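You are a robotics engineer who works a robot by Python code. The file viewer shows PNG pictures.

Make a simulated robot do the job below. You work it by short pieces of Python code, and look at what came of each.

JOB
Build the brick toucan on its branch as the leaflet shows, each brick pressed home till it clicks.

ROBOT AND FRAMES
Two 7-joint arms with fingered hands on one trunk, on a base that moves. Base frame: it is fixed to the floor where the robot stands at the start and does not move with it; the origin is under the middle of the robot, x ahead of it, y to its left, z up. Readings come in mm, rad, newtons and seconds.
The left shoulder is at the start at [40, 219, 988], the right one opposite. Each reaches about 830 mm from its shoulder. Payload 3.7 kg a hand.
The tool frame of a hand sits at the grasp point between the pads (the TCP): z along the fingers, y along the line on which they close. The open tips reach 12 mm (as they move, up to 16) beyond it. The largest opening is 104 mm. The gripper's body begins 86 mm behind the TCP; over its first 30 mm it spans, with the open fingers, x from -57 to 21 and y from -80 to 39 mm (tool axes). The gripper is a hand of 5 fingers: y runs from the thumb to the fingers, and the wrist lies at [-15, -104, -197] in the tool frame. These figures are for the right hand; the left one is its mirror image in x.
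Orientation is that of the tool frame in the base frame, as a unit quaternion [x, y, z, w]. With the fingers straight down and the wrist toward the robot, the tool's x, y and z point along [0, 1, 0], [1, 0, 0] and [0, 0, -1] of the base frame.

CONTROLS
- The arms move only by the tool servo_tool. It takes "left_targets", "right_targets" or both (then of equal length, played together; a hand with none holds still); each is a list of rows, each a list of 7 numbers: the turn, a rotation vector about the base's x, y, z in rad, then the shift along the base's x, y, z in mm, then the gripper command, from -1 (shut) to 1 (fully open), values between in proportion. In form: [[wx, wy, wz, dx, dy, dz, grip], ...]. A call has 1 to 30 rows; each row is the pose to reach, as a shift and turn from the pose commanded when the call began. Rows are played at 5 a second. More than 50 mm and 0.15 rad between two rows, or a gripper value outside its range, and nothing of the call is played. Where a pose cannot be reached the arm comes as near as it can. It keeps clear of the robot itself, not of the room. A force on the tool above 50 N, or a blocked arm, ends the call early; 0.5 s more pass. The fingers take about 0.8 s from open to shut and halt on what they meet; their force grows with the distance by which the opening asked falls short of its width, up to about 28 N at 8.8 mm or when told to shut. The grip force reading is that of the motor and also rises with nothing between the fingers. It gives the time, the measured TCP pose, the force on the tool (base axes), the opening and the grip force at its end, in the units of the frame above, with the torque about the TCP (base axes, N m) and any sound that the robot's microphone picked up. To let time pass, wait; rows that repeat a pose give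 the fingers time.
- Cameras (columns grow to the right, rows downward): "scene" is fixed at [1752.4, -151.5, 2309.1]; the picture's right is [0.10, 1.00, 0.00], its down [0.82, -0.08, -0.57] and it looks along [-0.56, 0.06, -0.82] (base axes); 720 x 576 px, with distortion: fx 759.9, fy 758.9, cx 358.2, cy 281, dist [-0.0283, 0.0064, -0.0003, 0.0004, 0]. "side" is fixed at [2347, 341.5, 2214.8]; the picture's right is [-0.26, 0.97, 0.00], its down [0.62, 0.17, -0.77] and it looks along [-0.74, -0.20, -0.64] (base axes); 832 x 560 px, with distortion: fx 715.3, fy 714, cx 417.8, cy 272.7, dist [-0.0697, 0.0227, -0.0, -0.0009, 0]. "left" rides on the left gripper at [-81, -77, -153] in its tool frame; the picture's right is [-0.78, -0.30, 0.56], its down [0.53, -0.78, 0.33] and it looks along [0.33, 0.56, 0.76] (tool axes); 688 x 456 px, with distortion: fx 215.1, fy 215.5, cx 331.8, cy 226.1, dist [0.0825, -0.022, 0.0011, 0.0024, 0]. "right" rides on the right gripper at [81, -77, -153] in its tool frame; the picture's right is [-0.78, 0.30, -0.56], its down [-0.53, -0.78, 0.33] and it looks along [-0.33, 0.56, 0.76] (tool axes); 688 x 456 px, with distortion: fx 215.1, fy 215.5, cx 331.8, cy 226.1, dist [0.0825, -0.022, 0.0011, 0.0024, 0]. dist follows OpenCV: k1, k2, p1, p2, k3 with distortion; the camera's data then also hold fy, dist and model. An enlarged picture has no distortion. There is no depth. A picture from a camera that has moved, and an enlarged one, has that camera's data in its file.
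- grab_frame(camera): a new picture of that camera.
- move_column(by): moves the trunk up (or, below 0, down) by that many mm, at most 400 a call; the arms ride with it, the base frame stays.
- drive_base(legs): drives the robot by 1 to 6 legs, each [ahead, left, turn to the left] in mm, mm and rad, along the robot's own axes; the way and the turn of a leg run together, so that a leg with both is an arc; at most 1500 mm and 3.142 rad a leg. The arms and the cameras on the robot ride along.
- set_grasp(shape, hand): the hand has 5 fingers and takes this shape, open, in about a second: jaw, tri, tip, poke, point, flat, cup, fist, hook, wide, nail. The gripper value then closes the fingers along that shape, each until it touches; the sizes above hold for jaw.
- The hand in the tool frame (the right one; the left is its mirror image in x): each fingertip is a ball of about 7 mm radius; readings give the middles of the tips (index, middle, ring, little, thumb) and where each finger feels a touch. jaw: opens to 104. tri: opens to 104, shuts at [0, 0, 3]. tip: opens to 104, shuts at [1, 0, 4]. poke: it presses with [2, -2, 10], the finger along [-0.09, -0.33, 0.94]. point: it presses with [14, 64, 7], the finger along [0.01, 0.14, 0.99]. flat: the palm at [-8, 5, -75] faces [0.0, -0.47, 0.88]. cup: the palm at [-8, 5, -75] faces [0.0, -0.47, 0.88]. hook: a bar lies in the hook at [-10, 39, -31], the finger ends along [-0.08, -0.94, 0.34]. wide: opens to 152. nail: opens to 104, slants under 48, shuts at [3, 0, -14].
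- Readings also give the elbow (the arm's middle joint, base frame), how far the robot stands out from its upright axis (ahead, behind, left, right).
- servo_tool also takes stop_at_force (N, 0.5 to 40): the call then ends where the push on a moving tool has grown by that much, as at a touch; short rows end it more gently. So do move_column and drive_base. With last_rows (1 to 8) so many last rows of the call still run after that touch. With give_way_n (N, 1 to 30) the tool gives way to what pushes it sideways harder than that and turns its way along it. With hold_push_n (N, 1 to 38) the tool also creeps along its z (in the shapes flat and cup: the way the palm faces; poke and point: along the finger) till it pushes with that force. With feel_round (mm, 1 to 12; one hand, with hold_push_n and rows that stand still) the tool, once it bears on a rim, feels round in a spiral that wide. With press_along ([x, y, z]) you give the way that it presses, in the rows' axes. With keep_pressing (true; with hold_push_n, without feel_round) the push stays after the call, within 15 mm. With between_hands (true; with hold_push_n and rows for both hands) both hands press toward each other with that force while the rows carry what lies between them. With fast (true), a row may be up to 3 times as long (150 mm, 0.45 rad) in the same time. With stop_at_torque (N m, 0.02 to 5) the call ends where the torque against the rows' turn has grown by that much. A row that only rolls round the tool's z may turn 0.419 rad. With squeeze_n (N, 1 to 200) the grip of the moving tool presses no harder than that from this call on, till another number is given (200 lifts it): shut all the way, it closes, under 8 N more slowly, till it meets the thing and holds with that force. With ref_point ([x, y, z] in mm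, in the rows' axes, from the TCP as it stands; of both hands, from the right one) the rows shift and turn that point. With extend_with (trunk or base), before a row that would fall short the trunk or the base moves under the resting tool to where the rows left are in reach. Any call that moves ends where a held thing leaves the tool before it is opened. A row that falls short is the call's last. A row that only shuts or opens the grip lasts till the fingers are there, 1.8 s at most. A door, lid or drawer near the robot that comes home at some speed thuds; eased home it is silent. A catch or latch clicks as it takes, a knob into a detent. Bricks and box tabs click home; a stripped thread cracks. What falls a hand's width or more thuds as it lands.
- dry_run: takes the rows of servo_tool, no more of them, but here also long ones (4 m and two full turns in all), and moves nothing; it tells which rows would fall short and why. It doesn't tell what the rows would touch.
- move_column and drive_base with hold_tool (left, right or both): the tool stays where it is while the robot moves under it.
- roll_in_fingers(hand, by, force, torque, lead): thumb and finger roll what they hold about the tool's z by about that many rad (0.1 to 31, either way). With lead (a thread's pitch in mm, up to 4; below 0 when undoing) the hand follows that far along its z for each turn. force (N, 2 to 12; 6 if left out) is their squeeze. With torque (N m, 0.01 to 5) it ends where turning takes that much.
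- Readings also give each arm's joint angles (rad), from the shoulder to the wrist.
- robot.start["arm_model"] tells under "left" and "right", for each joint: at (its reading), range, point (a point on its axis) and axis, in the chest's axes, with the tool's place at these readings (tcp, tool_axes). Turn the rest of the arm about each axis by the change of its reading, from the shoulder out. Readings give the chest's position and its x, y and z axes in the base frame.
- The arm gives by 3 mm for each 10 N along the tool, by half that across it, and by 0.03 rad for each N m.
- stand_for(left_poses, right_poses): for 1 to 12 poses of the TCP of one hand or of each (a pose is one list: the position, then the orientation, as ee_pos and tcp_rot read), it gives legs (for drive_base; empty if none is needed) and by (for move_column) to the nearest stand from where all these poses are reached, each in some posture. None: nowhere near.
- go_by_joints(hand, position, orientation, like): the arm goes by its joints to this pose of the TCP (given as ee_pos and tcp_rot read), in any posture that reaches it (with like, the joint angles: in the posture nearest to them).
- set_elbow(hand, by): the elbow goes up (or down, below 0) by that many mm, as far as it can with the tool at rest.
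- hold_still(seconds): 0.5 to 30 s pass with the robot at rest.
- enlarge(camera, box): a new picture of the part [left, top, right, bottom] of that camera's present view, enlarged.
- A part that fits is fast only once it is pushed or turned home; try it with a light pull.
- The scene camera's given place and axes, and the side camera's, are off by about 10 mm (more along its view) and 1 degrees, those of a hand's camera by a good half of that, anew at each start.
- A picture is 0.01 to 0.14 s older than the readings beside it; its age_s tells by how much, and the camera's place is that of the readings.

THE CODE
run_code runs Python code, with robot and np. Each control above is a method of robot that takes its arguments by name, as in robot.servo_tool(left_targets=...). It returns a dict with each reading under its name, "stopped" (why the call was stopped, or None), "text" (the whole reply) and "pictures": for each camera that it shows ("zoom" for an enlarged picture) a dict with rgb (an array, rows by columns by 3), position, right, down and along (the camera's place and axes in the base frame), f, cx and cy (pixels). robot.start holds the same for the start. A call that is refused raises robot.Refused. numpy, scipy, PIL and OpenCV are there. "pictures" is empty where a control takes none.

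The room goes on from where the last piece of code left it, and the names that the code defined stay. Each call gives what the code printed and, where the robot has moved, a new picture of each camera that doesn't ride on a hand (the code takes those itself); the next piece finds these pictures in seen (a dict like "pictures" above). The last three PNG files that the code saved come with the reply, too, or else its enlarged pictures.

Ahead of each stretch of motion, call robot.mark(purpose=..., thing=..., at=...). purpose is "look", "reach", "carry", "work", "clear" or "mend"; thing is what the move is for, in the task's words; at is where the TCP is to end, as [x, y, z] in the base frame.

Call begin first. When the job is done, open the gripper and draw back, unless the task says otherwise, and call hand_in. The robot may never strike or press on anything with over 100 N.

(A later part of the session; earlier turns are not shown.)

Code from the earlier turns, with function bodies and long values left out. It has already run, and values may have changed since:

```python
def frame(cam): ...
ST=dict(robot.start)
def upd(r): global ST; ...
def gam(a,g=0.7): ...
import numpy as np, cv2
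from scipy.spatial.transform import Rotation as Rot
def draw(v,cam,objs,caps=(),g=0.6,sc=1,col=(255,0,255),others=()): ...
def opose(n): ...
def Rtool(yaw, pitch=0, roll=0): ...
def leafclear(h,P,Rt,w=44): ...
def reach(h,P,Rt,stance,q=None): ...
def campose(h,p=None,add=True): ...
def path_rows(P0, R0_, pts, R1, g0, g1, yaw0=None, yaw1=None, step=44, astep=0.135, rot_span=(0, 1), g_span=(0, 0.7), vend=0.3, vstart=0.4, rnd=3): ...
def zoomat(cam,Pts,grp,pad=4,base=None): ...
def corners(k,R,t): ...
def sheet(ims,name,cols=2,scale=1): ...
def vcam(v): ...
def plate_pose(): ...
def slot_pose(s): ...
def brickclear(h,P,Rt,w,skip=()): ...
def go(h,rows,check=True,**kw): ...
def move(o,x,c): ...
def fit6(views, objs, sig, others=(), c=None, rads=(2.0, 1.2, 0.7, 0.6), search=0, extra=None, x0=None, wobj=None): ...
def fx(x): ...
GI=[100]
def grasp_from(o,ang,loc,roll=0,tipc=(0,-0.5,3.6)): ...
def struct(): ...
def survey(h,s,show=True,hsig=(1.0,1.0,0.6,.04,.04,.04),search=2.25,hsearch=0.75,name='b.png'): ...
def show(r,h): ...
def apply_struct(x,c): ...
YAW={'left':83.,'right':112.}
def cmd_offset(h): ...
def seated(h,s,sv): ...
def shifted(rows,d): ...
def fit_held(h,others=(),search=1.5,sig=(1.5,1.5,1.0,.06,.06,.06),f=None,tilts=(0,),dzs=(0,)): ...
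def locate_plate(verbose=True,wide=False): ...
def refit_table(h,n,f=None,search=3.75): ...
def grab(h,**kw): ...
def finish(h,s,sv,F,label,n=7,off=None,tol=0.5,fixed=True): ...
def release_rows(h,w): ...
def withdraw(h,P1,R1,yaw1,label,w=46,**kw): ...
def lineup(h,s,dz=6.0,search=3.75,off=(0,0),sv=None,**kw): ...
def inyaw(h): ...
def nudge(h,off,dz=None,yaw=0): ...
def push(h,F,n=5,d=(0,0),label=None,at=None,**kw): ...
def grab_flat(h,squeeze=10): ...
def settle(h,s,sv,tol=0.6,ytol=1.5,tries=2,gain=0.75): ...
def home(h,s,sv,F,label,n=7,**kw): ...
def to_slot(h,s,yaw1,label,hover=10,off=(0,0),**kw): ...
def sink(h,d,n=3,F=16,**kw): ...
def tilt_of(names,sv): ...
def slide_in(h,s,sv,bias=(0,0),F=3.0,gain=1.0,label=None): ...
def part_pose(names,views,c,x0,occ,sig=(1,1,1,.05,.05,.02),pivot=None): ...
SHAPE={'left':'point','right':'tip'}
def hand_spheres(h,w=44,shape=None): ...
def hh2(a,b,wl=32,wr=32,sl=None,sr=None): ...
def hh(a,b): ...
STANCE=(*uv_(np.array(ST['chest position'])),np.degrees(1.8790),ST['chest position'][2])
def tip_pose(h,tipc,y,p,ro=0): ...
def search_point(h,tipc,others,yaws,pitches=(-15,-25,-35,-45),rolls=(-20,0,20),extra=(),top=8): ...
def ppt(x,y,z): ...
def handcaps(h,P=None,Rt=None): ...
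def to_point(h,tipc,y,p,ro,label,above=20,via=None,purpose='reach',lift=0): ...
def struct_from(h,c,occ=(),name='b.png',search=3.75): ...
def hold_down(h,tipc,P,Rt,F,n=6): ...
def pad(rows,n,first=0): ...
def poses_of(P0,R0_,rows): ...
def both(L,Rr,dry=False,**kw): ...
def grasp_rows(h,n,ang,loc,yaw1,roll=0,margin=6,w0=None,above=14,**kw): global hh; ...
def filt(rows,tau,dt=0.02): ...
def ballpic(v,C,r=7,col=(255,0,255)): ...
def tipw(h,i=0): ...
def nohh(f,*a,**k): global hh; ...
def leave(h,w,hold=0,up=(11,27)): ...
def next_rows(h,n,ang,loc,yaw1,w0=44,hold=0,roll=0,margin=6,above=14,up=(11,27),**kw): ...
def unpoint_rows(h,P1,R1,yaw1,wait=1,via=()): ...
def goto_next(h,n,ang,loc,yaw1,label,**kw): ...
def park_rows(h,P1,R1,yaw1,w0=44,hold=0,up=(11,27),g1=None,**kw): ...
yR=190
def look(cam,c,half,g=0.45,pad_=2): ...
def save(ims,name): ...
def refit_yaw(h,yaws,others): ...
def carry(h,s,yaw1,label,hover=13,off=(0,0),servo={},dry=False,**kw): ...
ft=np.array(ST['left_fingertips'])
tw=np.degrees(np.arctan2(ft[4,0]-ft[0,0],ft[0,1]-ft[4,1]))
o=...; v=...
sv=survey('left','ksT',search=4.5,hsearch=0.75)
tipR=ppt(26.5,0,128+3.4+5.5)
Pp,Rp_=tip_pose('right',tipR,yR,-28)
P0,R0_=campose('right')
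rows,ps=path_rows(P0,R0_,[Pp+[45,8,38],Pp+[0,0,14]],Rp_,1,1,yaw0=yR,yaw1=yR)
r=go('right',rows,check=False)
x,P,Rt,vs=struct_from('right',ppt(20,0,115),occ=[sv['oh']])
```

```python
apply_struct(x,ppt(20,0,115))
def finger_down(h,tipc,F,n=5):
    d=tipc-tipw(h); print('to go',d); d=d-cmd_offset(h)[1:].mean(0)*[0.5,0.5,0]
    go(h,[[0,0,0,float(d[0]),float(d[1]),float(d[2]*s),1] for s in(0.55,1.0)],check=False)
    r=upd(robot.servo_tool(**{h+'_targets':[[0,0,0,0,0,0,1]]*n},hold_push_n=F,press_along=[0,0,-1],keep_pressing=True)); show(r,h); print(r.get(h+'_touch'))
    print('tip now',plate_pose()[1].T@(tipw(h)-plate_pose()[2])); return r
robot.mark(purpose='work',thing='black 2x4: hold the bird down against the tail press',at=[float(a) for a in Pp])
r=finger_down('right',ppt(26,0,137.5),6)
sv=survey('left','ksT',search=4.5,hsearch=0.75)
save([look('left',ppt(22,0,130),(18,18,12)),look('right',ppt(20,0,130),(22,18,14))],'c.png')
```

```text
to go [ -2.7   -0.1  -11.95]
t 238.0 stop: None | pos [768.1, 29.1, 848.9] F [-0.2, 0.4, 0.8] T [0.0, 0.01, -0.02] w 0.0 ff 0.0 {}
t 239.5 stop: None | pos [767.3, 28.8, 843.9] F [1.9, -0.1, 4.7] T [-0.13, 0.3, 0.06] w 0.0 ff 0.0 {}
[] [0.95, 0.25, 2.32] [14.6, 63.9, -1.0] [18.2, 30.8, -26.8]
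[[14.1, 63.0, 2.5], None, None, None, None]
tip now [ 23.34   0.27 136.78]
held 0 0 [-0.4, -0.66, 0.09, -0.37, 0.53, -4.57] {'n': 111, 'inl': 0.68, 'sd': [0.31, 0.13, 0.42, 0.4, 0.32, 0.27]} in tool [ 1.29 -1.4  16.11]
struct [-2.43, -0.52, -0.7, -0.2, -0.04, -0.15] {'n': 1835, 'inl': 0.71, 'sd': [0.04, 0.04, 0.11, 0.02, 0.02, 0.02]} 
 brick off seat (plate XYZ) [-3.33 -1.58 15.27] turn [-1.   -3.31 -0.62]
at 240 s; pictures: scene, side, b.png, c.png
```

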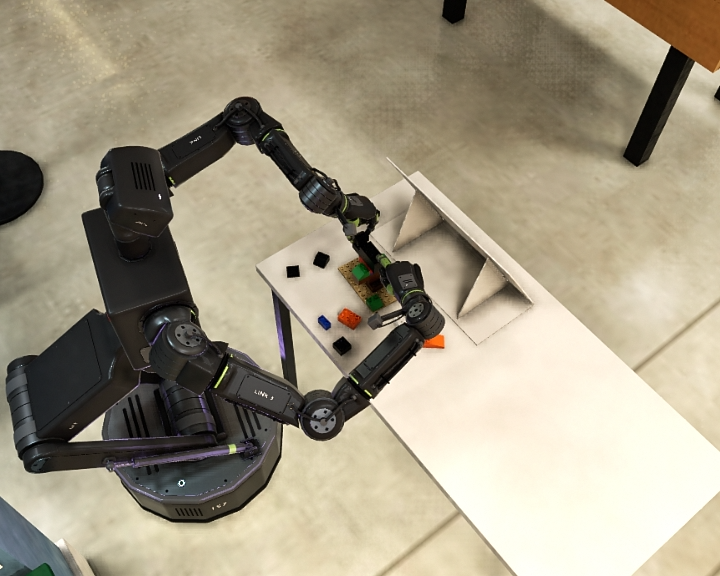

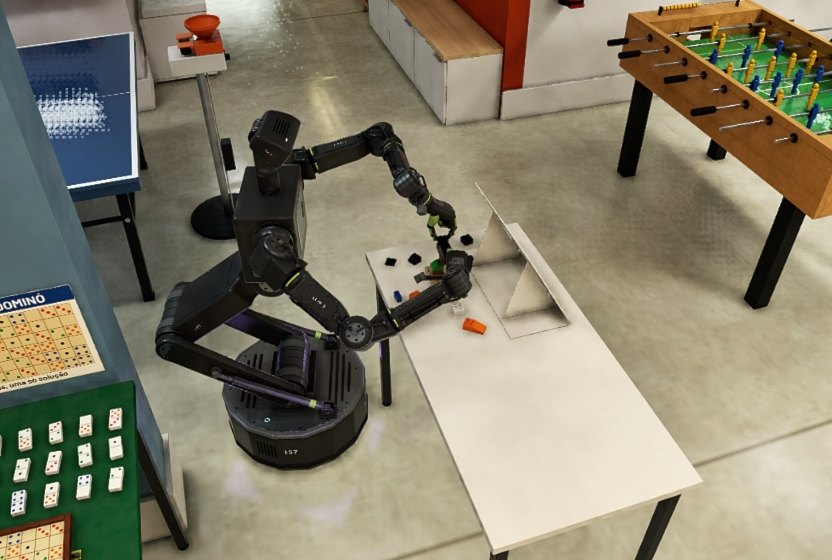

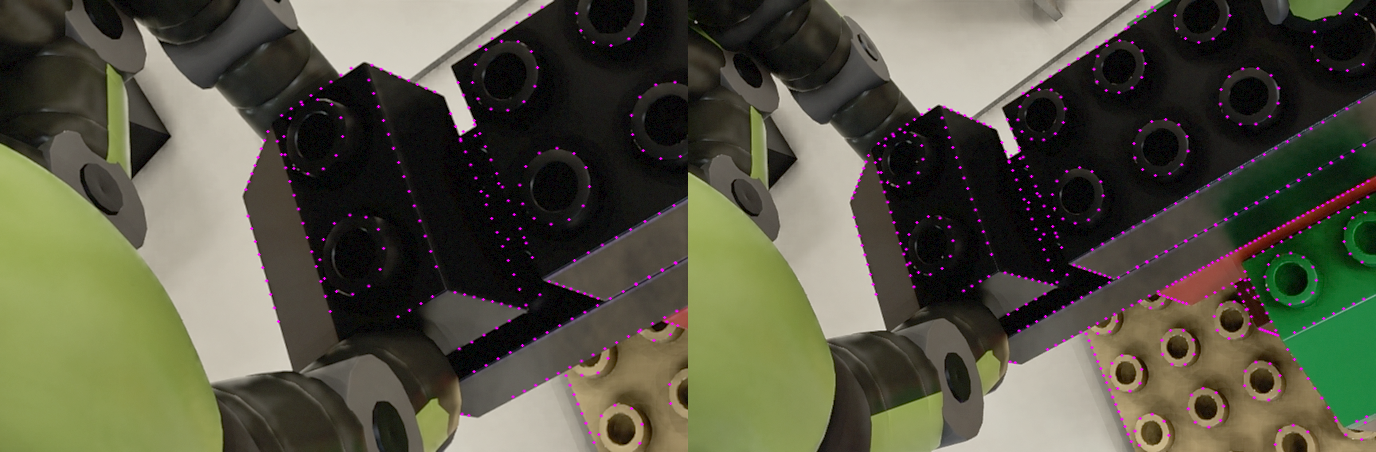

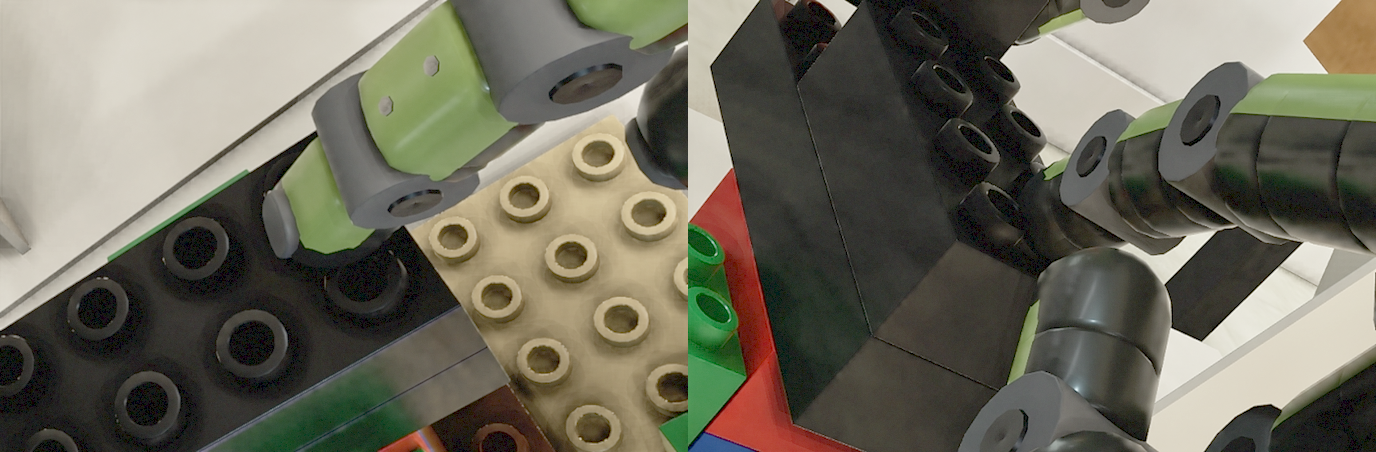

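```python
robot.mark(purpose='carry',thing='black slope (tail)',at=[float(a) for a in sv['Ps']])
sv=lineup('left','ksT',dz=6.3,off=(-0.9,0),sv=sv); print(inyaw('left'),ST['right_force'],ST.get('heard'))
```

```text
t 240.4 stop: None | pos [648.7, -28.5, 871.5] F [0.2, 0.4, 0.2] T [0.03, 0.0, -0.02] w 27.8 ff 13.2 {}
held 0 0 [-0.09, 0.03, 0.01, 0.0, -0.0, -0.21] {'n': 104, 'inl': 0.65, 'sd': [0.36, 0.13, 0.43, 0.46, 0.3, 0.32]} in tool [ 1.36 -1.33 16.11]
struct [-0.79, 1.03, -0.02, -0.17, -0.06, 0.04] {'n': 1773, 'inl': 0.72, 'sd': [0.05, 0.04, 0.1, 0.02, 0.02, 0.03]} 
 brick off seat (plate XYZ) [-1.26  1.03  6.88] turn [-0.14 -0.09  0.05]
0.5 [1.4, -0.2, 5.2] click
at 240 s; pictures: scene, side, b.png
```

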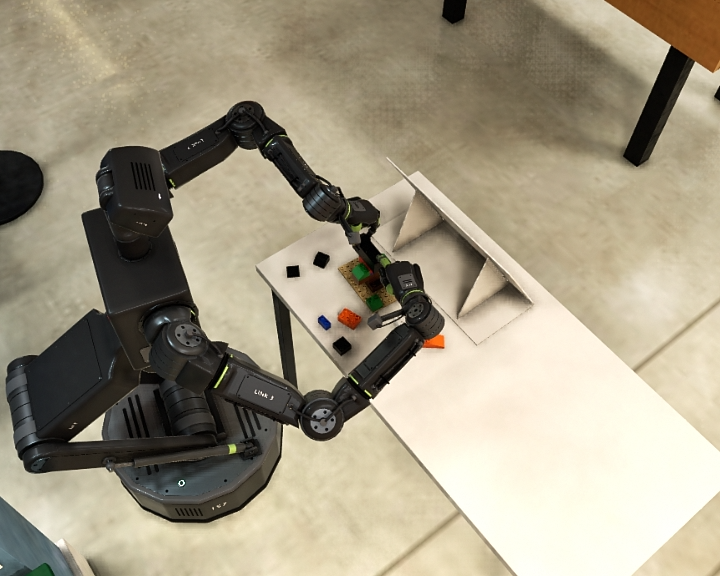

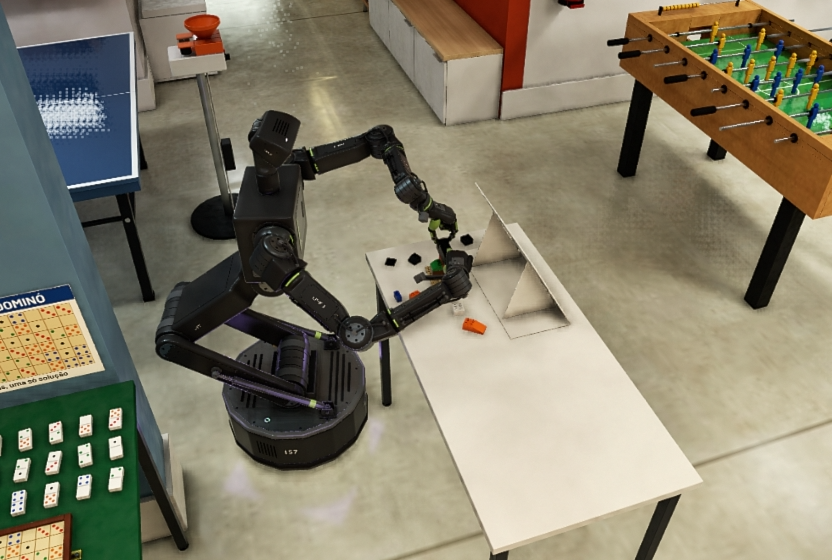

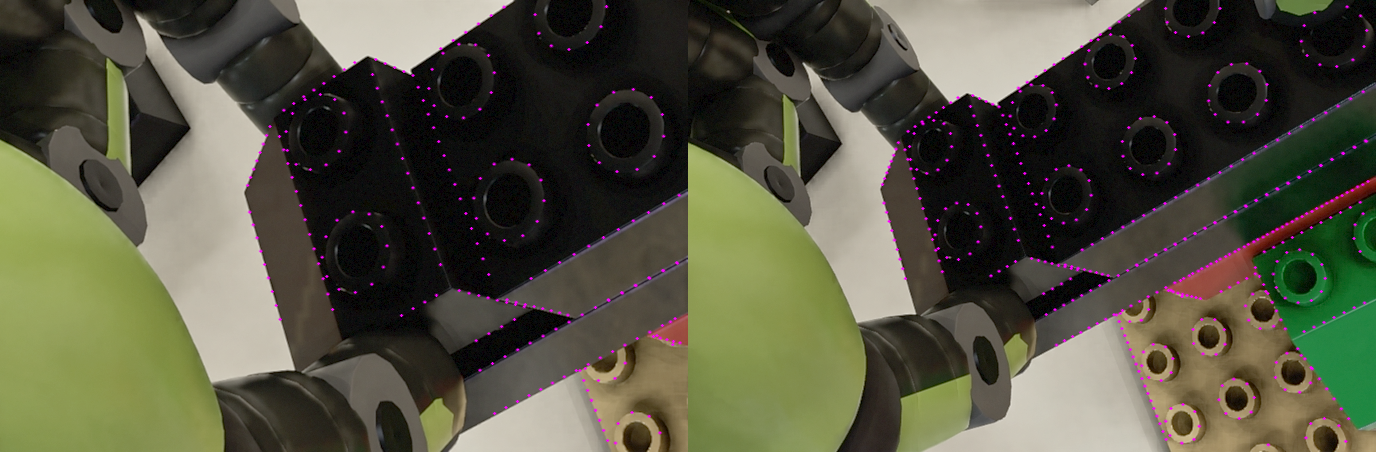

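```python
apply_struct(sv['x'],sv['c'])
sv=slide_in('left','ksT',sv,F=3,bias=(-0.15,0),gain=1.0,label='black slope (tail)'); print(inyaw('left'),ST['right_force'])
```

```text
t 241.3 stop: None | pos [651.0, -28.5, 868.1] F [1.4, 0.6, 1.0] T [0.0, 0.0, 0.0] w 27.9 ff 12.4 {}
[] None [-0.3, 20.0, 4.5] [0.3, -20.9, 3.3]
held 0 0 [-0.03, 0.03, 0.07, 0.03, -0.41, 0.19] {'n': 91, 'inl': 0.71, 'sd': [0.52, 0.14, 0.64, 0.44, 0.32, 0.31]} in tool [ 1.29 -1.33 16.04]
struct [0.25, -0.72, -0.89, -0.16, -0.18, -0.05] {'n': 1793, 'inl': 0.72, 'sd': [0.05, 0.04, 0.1, 0.02, 0.02, 0.03]} 
 brick off seat (plate XYZ) [ 0.03 -0.49  3.92] turn [-0.27 -0.47  0.21]
0.31 [-1.1, -0.5, 5.4]
at 241 s; pictures: scene, side, b.png
```

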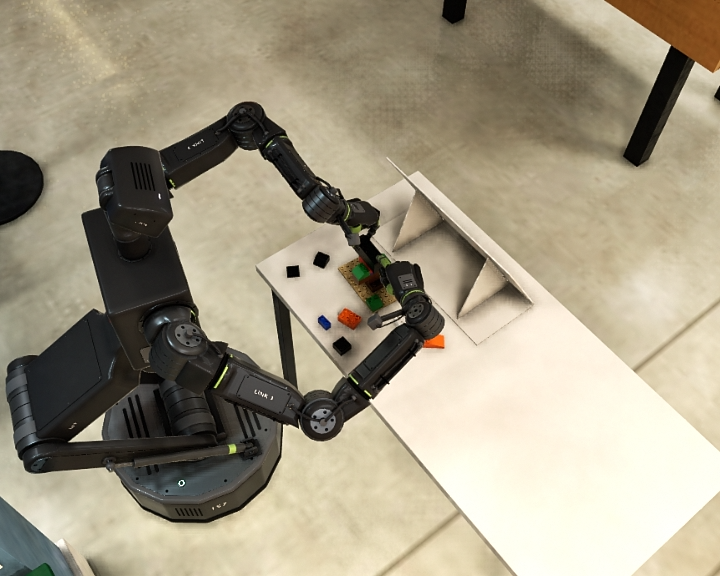

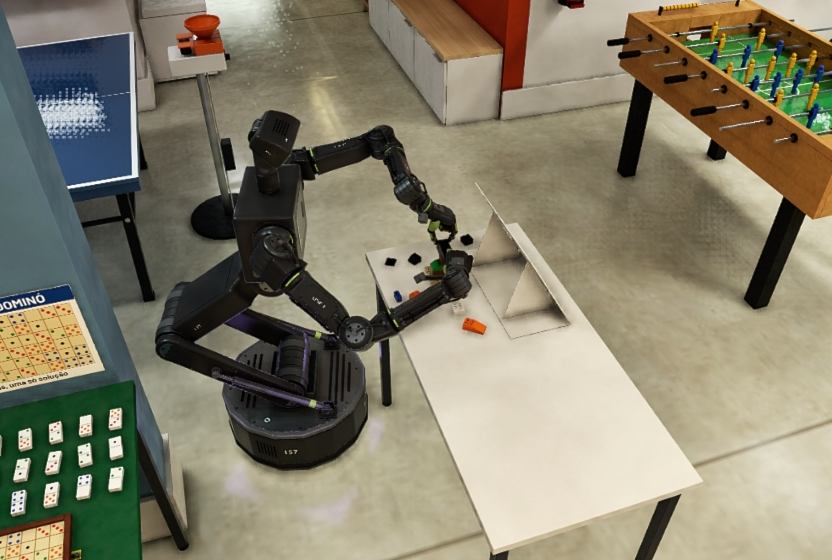

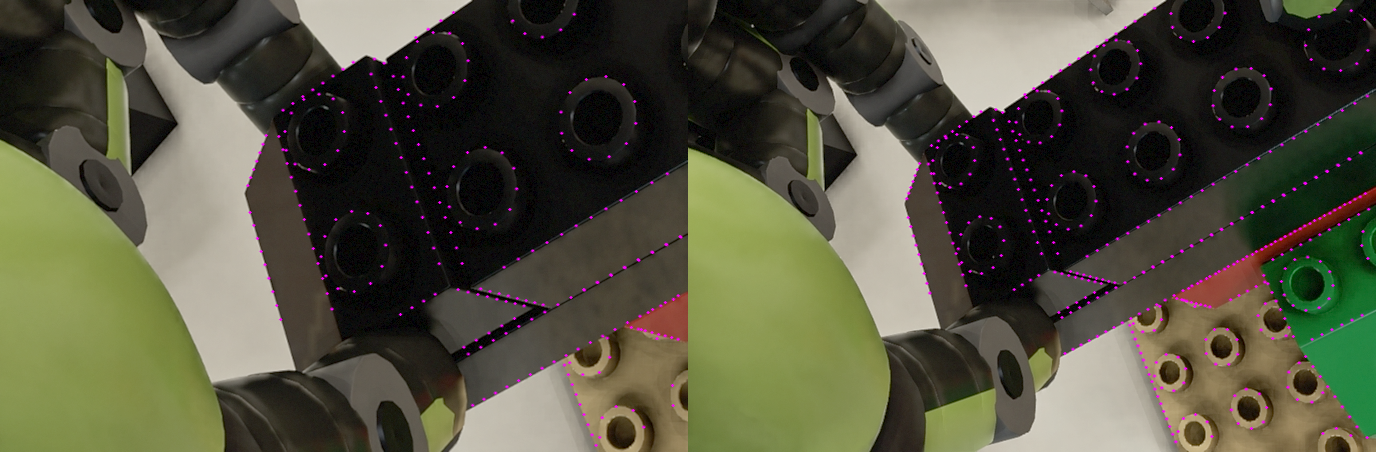

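```python
apply_struct(sv['x'],sv['c'])
sv=slide_in('left','ksT',sv,F=5,bias=(0,0),gain=0.8); print(inyaw('left'),ST['right_force'])
```

```text
t 242.4 stop: None | pos [650.1, -29.6, 868.0] F [0.8, -0.6, 5.4] T [0.02, -0.04, -0.02] w 28.2 ff 12.9 {}
[] None [0.6, 20.5, 3.7] [0.3, -20.9, 3.3]
held 0 0 [-0.04, -0.01, 0.34, -0.19, 0.18, 0.05] {'n': 97, 'inl': 0.75, 'sd': [0.54, 0.15, 0.66, 0.44, 0.32, 0.31]} in tool [ 1.4  -1.33 15.7 ]
struct [-1.18, -0.79, -0.16, -0.11, -0.05, 0.13] {'n': 1811, 'inl': 0.72, 'sd': [0.05, 0.04, 0.1, 0.02, 0.02, 0.03]} 
 brick off seat (plate XYZ) [ 0.   -0.45  3.55] turn [-0.31 -0.25  0.26]
0.26 [-0.8, 0.5, 6.5]
at 242 s; pictures: scene, side, b.png
```

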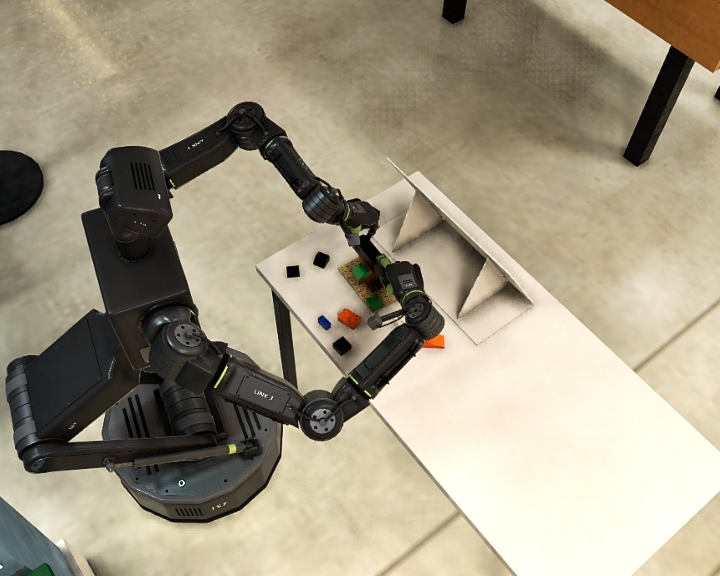

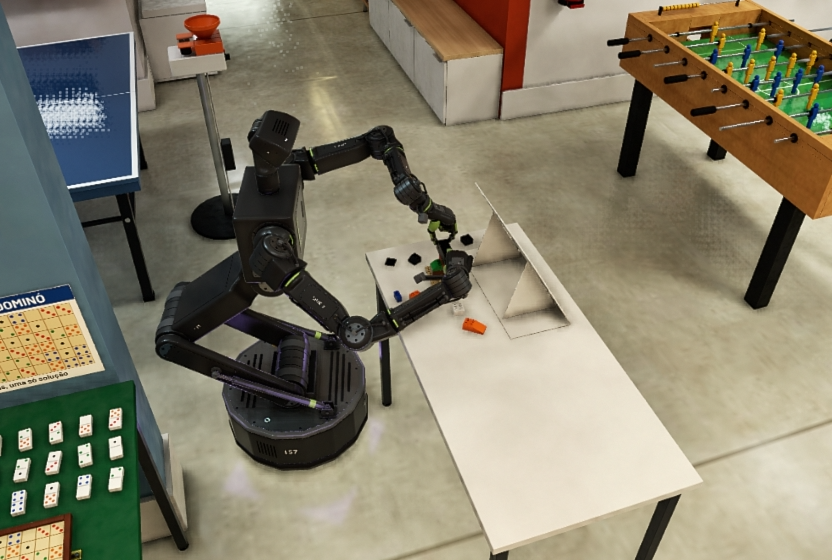

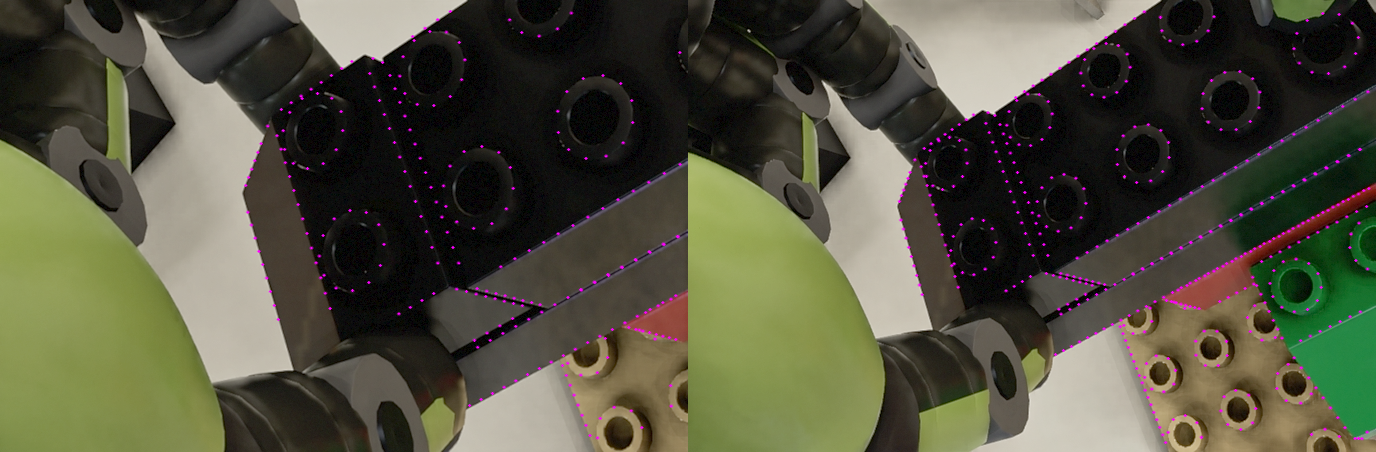

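```python
S=struct(); caps=handcaps('left')+handcaps('right'); GI[0]+=1; c=slot_pose('ksT')[1]; f=frame('right')
v1=zoomat('right',np.vstack([corners(*o) for o in S[-3:]]+[corners(*sv['oh'])]),GI[0],2,f); v2=zoomat('right',corners(*sv['oh']),GI[0],6,f)
for v in(v1,v2): v['caps']=caps
oh=move(sv['oh'],-sv['x'],sv['c'])
x,i=fit6([v1,v2],S,(4,4,1.5,.006,.006,.015),[oh],c=c,search=4.5); print(fx(x),i); O=[move(o,x,c) for o in S]; oh2=move(oh,x,c)
x2,i2=fit6([v2],[oh2],(.5,.5,1,.01,.01,.01),O); print(fx(x2),i2)
save([draw(v2,vcam(v2),O+[oh2],caps,g=0.4),gam(np.asarray(v2['p']['rgb']),0.35)],'c.png')
```

```text
[0.23, 0.56, -0.19, -0.32, -0.14, 0.28] {'n': 817, 'inl': 0.66, 'sd': [0.16, 0.05, 0.1, 0.06, 0.08, 0.07]}
[0.06, 0.3, -0.38, -0.06, 0.34, 0.13] {'n': 91, 'inl': 0.34, 'sd': [0.48, 0.17, 0.17, 0.3, 0.42, 0.48]}
at 242 s; pictures: c.png
```

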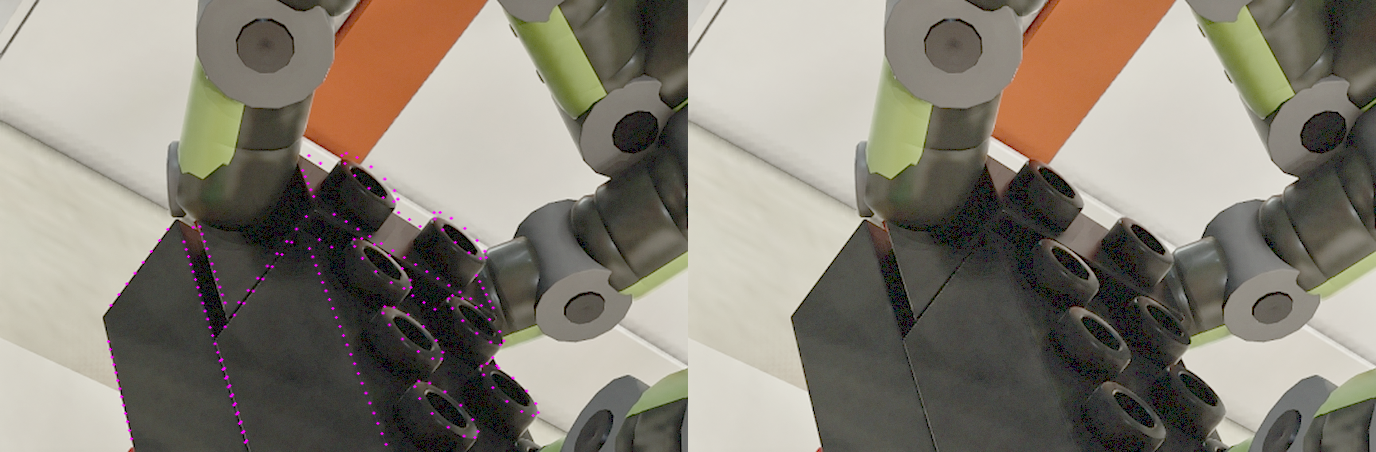

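```python
def push2(F,n,gl,gr,label,at,**kw):
    robot.mark(purpose='work',thing=label+': press home',at=[float(x) for x in at])
    r=upd(robot.servo_tool(left_targets=[[0,0,0,0,0,0,gl]]*n,right_targets=[[0,0,0,0,0,0,gr]]*n,hold_push_n=F,press_along=[0,0,-1],**kw)); show(r,'left'); show(r,'right'); return r
apply_struct(sv['x'],sv['c'])
r=push2(15,8,-1,1,'black slope (tail)',sv['Ps'],squeeze_n=19)
sv=survey('left','ksT',search=2.25,hsig=(1.5,1.5,2.5,.06,.06,.06),hsearch=1.5)
save([look('right',ppt(-40,-8,115),(24,16,14),g=0.35),look('right',ppt(10,0,75),(30,30,55))],'c.png')
print(plate_pose()[1].T@(tipw('right')-plate_pose()[2]))
```

```text
t 244.5 stop: None | pos [649.1, -30.2, 863.5] F [-2.1, -3.3, 13.5] T [-0.03, 0.0, 0.03] w 28.8 ff 19.0 {'heard': 'click'}
['heard: click'] [-2.1, -2.78, 11.74] [-0.7, 19.8, 3.9] [-0.3, -20.3, 1.5]
t 244.5 stop: None | pos [767.6, 28.7, 839.7] F [2.9, 3.0, 13.7] T [-0.43, 0.84, -0.07] w 0.2 ff 0.0 {'heard': 'click'}
['heard: click'] [2.53, 1.68, 11.36] [14.1, 65.2, -1.3] [18.2, 30.8, -26.8]
held 0 0 [-0.37, 0.65, 0.31, 0.09, -0.41, -0.72] {'n': 69, 'inl': 0.65, 'sd': [0.7, 0.17, 0.84, 0.5, 0.32, 0.53]} in tool [ 1.35 -0.58 15.41]
struct [0.76, 1.46, -0.0, -0.07, -0.0, -0.08] {'n': 1809, 'inl': 0.71, 'sd': [0.05, 0.04, 0.1, 0.02, 0.02, 0.03]} 
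 brick off seat (plate XYZ) [-0.43 -0.05 -0.45] turn [-0.08 -0.74 -0.2 ]
[ 28.26   0.02 134.33]
at 244 s; pictures: scene, side, b.png, c.png
```

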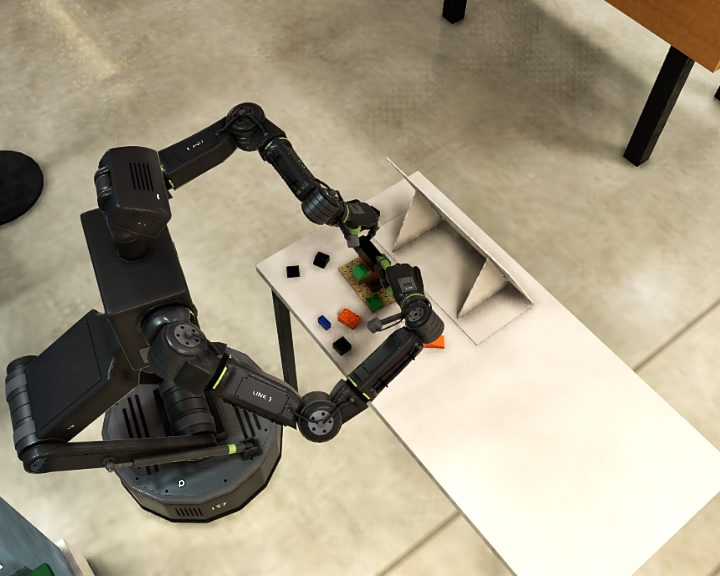

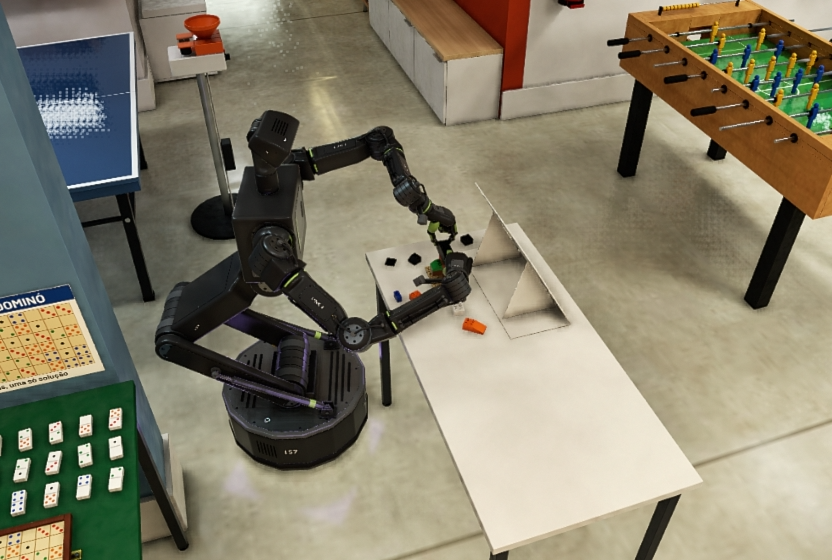

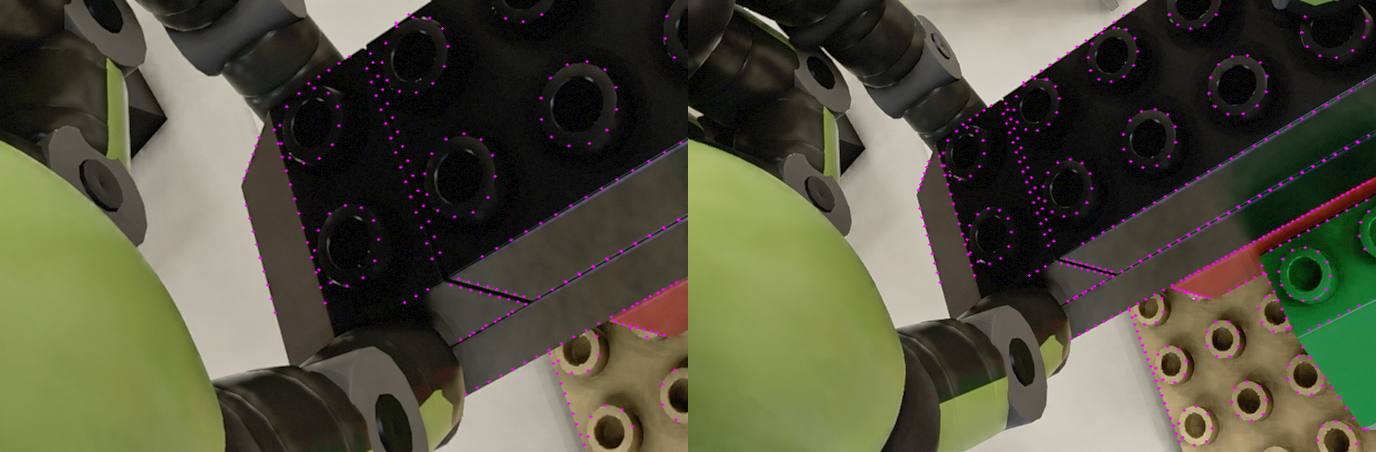

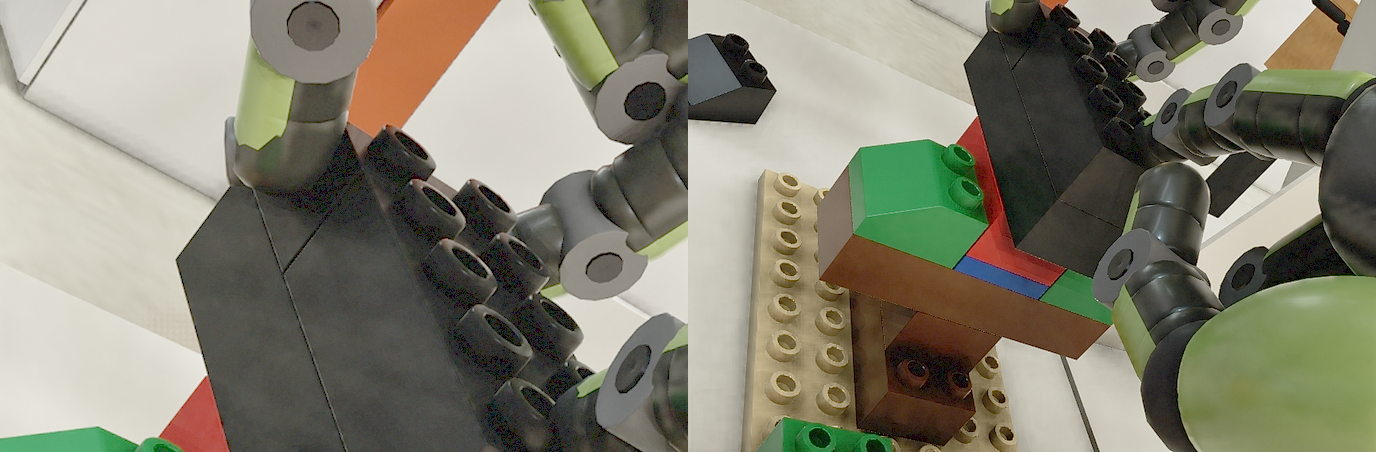

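```python
seated('left','ksT',sv); FV=locate_plate()
L,PgL,doneL=next_rows('left','k1',0,(0,0,14),44,w0=46,up=(12,30),lift=20,hold=1,need=14)
print(np.array(L)[:7,3:])
P0,R0_=campose('right'); co=cmd_offset('right')[1:].mean(0); u=-co[2]; print(co)
PWR=np.array([835,40,872.]); RWR=Rtool(125,0)
pre=[[0,0,0,0,0,float(z),1] for z in(0.4*u,0.75*u,u+3,u+9,u+22)]; A=P0+[0,0,22]
rows,ps=path_rows(A,R0_,[A+[25,10,15],PWR],RWR,1,1,yaw0=yR,yaw1=125,rot_span=(0.1,1),vstart=0.5)
print('right clear',[int(brickclear('right',P,R,32)) for P,R in ps],'leaf',int(min(leafclear('right',P,R) for P,R in ps)))
Rr=pre+shifted(rows,np.array([0,0,22])-co)
both(L,Rr,dry=True)
```

```text
plate [1.43, 0.57, -0.28, -0.09, -0.08, -0.06] {'n': 2388, 'inl': 0.67, 'sd': [0.12, 0.04, 0.14, 0.03, 0.04, 0.04]} -> [692.23  -6.56] 28.45
k1 yaw 44.3 finger room 94.0
plan rows 12 extra 10 clear [26, 20, 28, 43, 62, 81, 89, 71, 54, 104, 99, 95] leaf 15 other hand 999
[[ 0.    0.    5.59 -1.  ]
 [-0.02 -0.36  7.99 -1.  ]
 [-0.02 -0.36  7.99 -0.12]
 [-0.02 -0.36  8.99 -0.12]
 [-0.02 -0.36 19.99 -0.12]
 [-0.02 -0.36 37.99 -0.12]
 [-7.8   1.31 53.19 -0.12]]
[-2.67  1.05 -9.61]
right clear [19, 22, 24, 28, 34, 42, 52, 63, 74, 83, 87] leaf 118
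rows 18 hands apart [61, 61, 61, 60, 60, 73, 85, 108, 129, 148, 167, 187, 204, 225, 254, 272, 275, 276]
every row is in reach
at 244 s; pictures: scene, side, 1173_zoom.png, 1174_zoom.png
```

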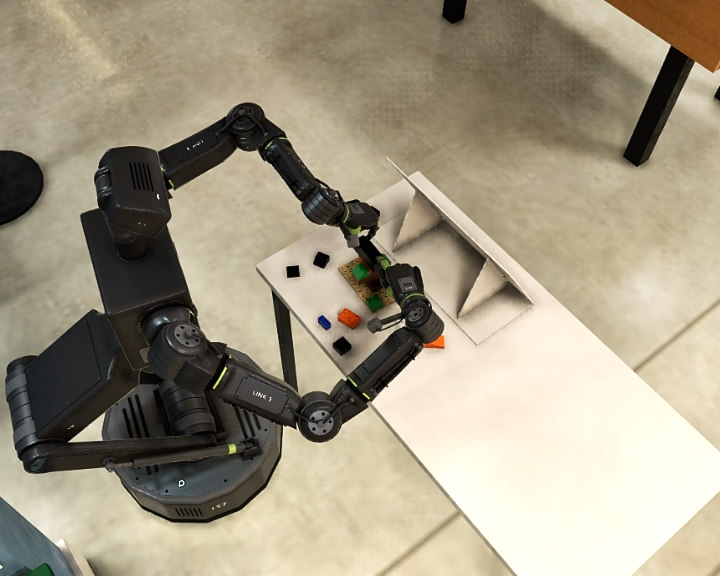

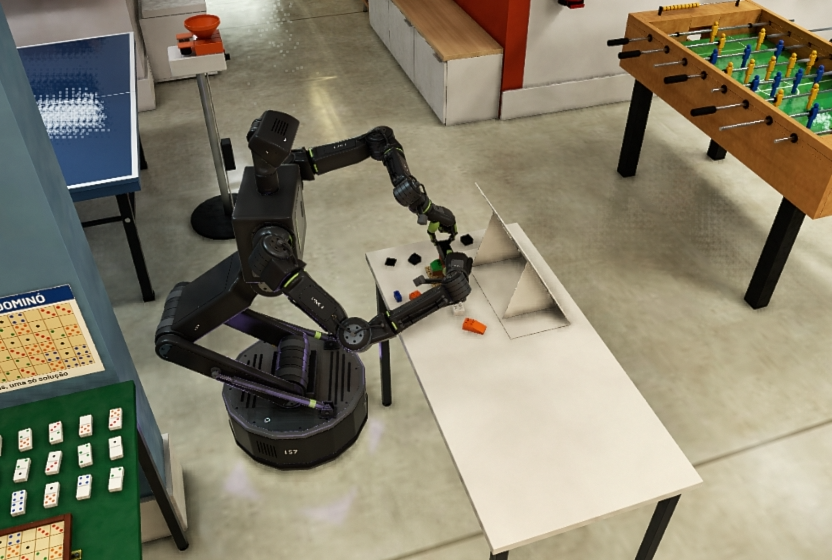

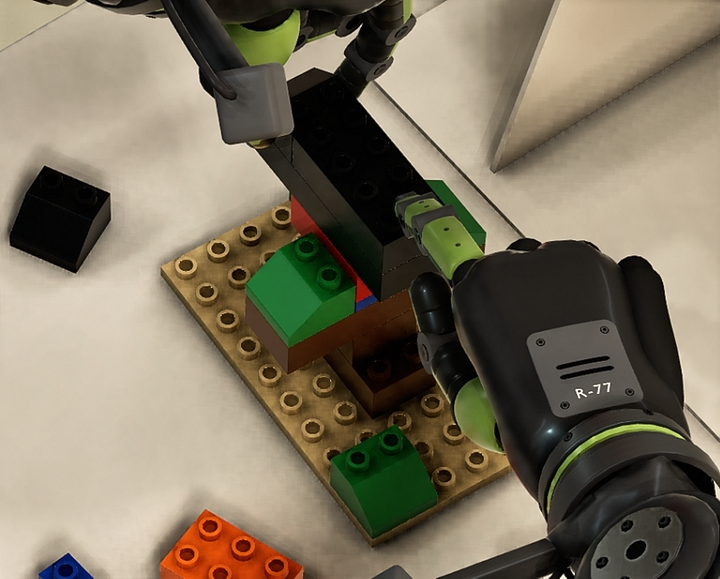

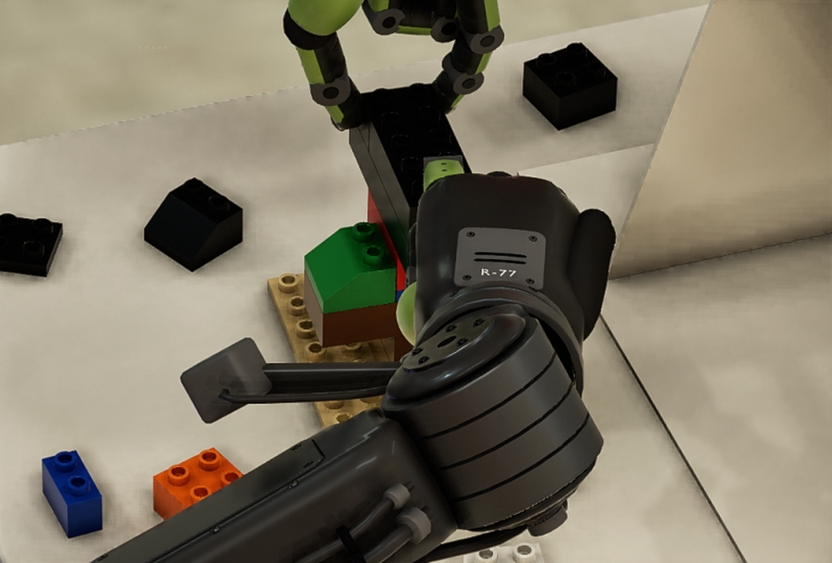

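```python
for ang,y in((0,44),(90,134)):
    P,R=grasp_from(opose('k1'),ang,(0,0,14),0); q,e,mg=reach('left',P,R,STANCE); print(ang,round(e,1),mg.min().round(2),mg.argmin()+1,[int(leafclear('left',P+[0,0,z],R)) for z in(0,14,40,70,100,140)])
L,PgL,doneL=next_rows('left','k1',90,(0,0,14),134,w0=46,up=(12,30),lift=20,hold=1,need=14,side1=(8,-15))
both(L,Rr,dry=True)
```

```text
0 0.0 0.77 6 [34, 29, 21, 16, 10, 3]
90 0.0 0.53 6 [54, 49, 39, 29, 22, 13]
k1 yaw 134.3 finger room 44.5
plan rows 8 extra 10 clear [26, 16, 33, 56, 60, 35, 65, 56] leaf 38 other hand 999
rows 16 hands apart [61, 61, 61, 60, 60, 73, 87, 99, 104, 112, 128, 144, 150, 158, 166, 172]
every row is in reach
at 244 s; pictures: scene, side
```

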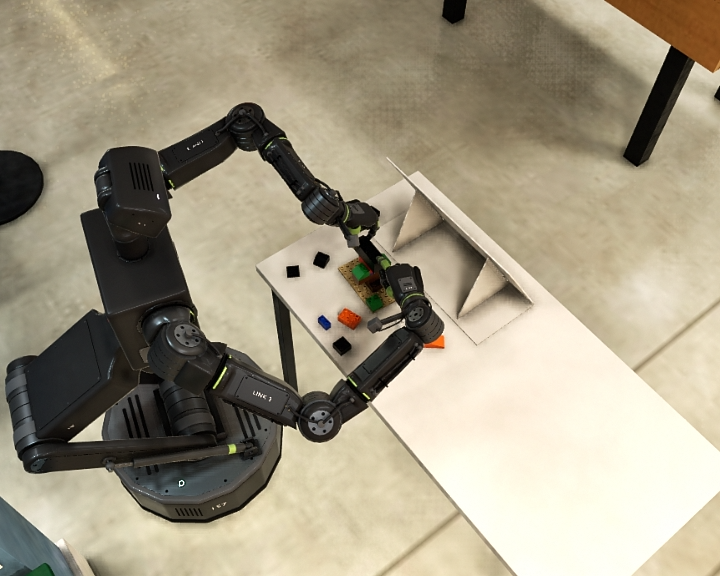

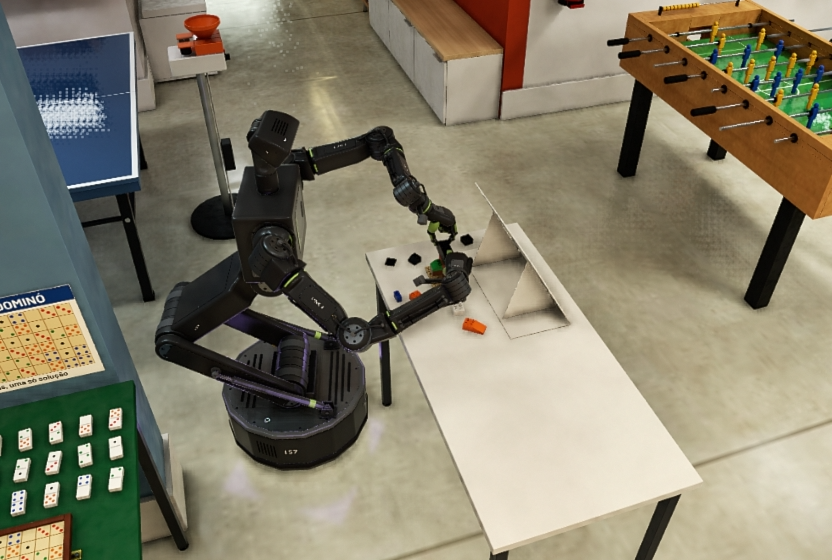

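```python
L,PgL,doneL=next_rows('left','k1',90,(1.5,0,14),134,w0=46,up=(12,32),lift=22,hold=1,need=14,side0=(-28,-15),side1=(8,-15))
def lagclear(h,rows,w,skip=(),start=0):
    P0,R0_=campose(h); co=cmd_offset(h)[1:].mean(0); T,Y=filt(rows,0.2)
    Q=[(P0+co+y[3:],Rot.from_rotvec(y[:3]).as_matrix()@R0_) for y in Y[start::6]]
    c=[int(brickclear(h,*q,w,skip)) for q in Q]; print(h,'lagged',c,'leaf',int(min(leafclear(h,*q) for q in Q))); return c
c=lagclear('left',L,46,('k1',),40); assert min(c[5:])>12
robot.mark(purpose='reach',thing='black 2x2 brick',at=[float(x) for x in PgL])
r=both(L,Rr); doneL(); YAW['right']=125; print(r.get('heard'))
FV=locate_plate()
sheet([draw(v,vcam(v),struct(),v['caps'])[:563] for v in FV],'a.png')
```

```text
k1 yaw 134.3 finger room 44.7
plan rows 8 extra 0 clear [27, 27, 41, 56, 54, 30, 64, 56] leaf 46 other hand 999
left lagged [5, 5, 5, 5, 9, 15, 17, 17, 21, 29, 40, 49, 57, 66, 74, 75, 67, 61, 58, 57, 56, 56] leaf 46
rows 16 hands apart [61, 61, 61, 60, 60, 73, 97, 112, 111, 111, 122, 137, 148, 157, 165, 170]
every row is in reach
t 248.3 stop: None | pos [477.8, 16.8, 772.0] F [-0.1, 0.2, -0.3] T [-0.01, 0.01, -0.02] w 43.9 ff 0.1 {}
t 248.3 stop: None | pos [836.7, 39.5, 872.2] F [0.2, 0.0, -0.7] T [0.05, -0.02, 0.0] w 0.2 ff 0.1 {}
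None
plate [0.58, -0.06, 0.01, -0.1, 0.05, -0.14] {'n': 2402, 'inl': 0.61, 'sd': [0.13, 0.05, 0.13, 0.04, 0.05, 0.04]} -> [692.8   -6.62] 28.31
at 248 s; pictures: scene, side, a.png
```

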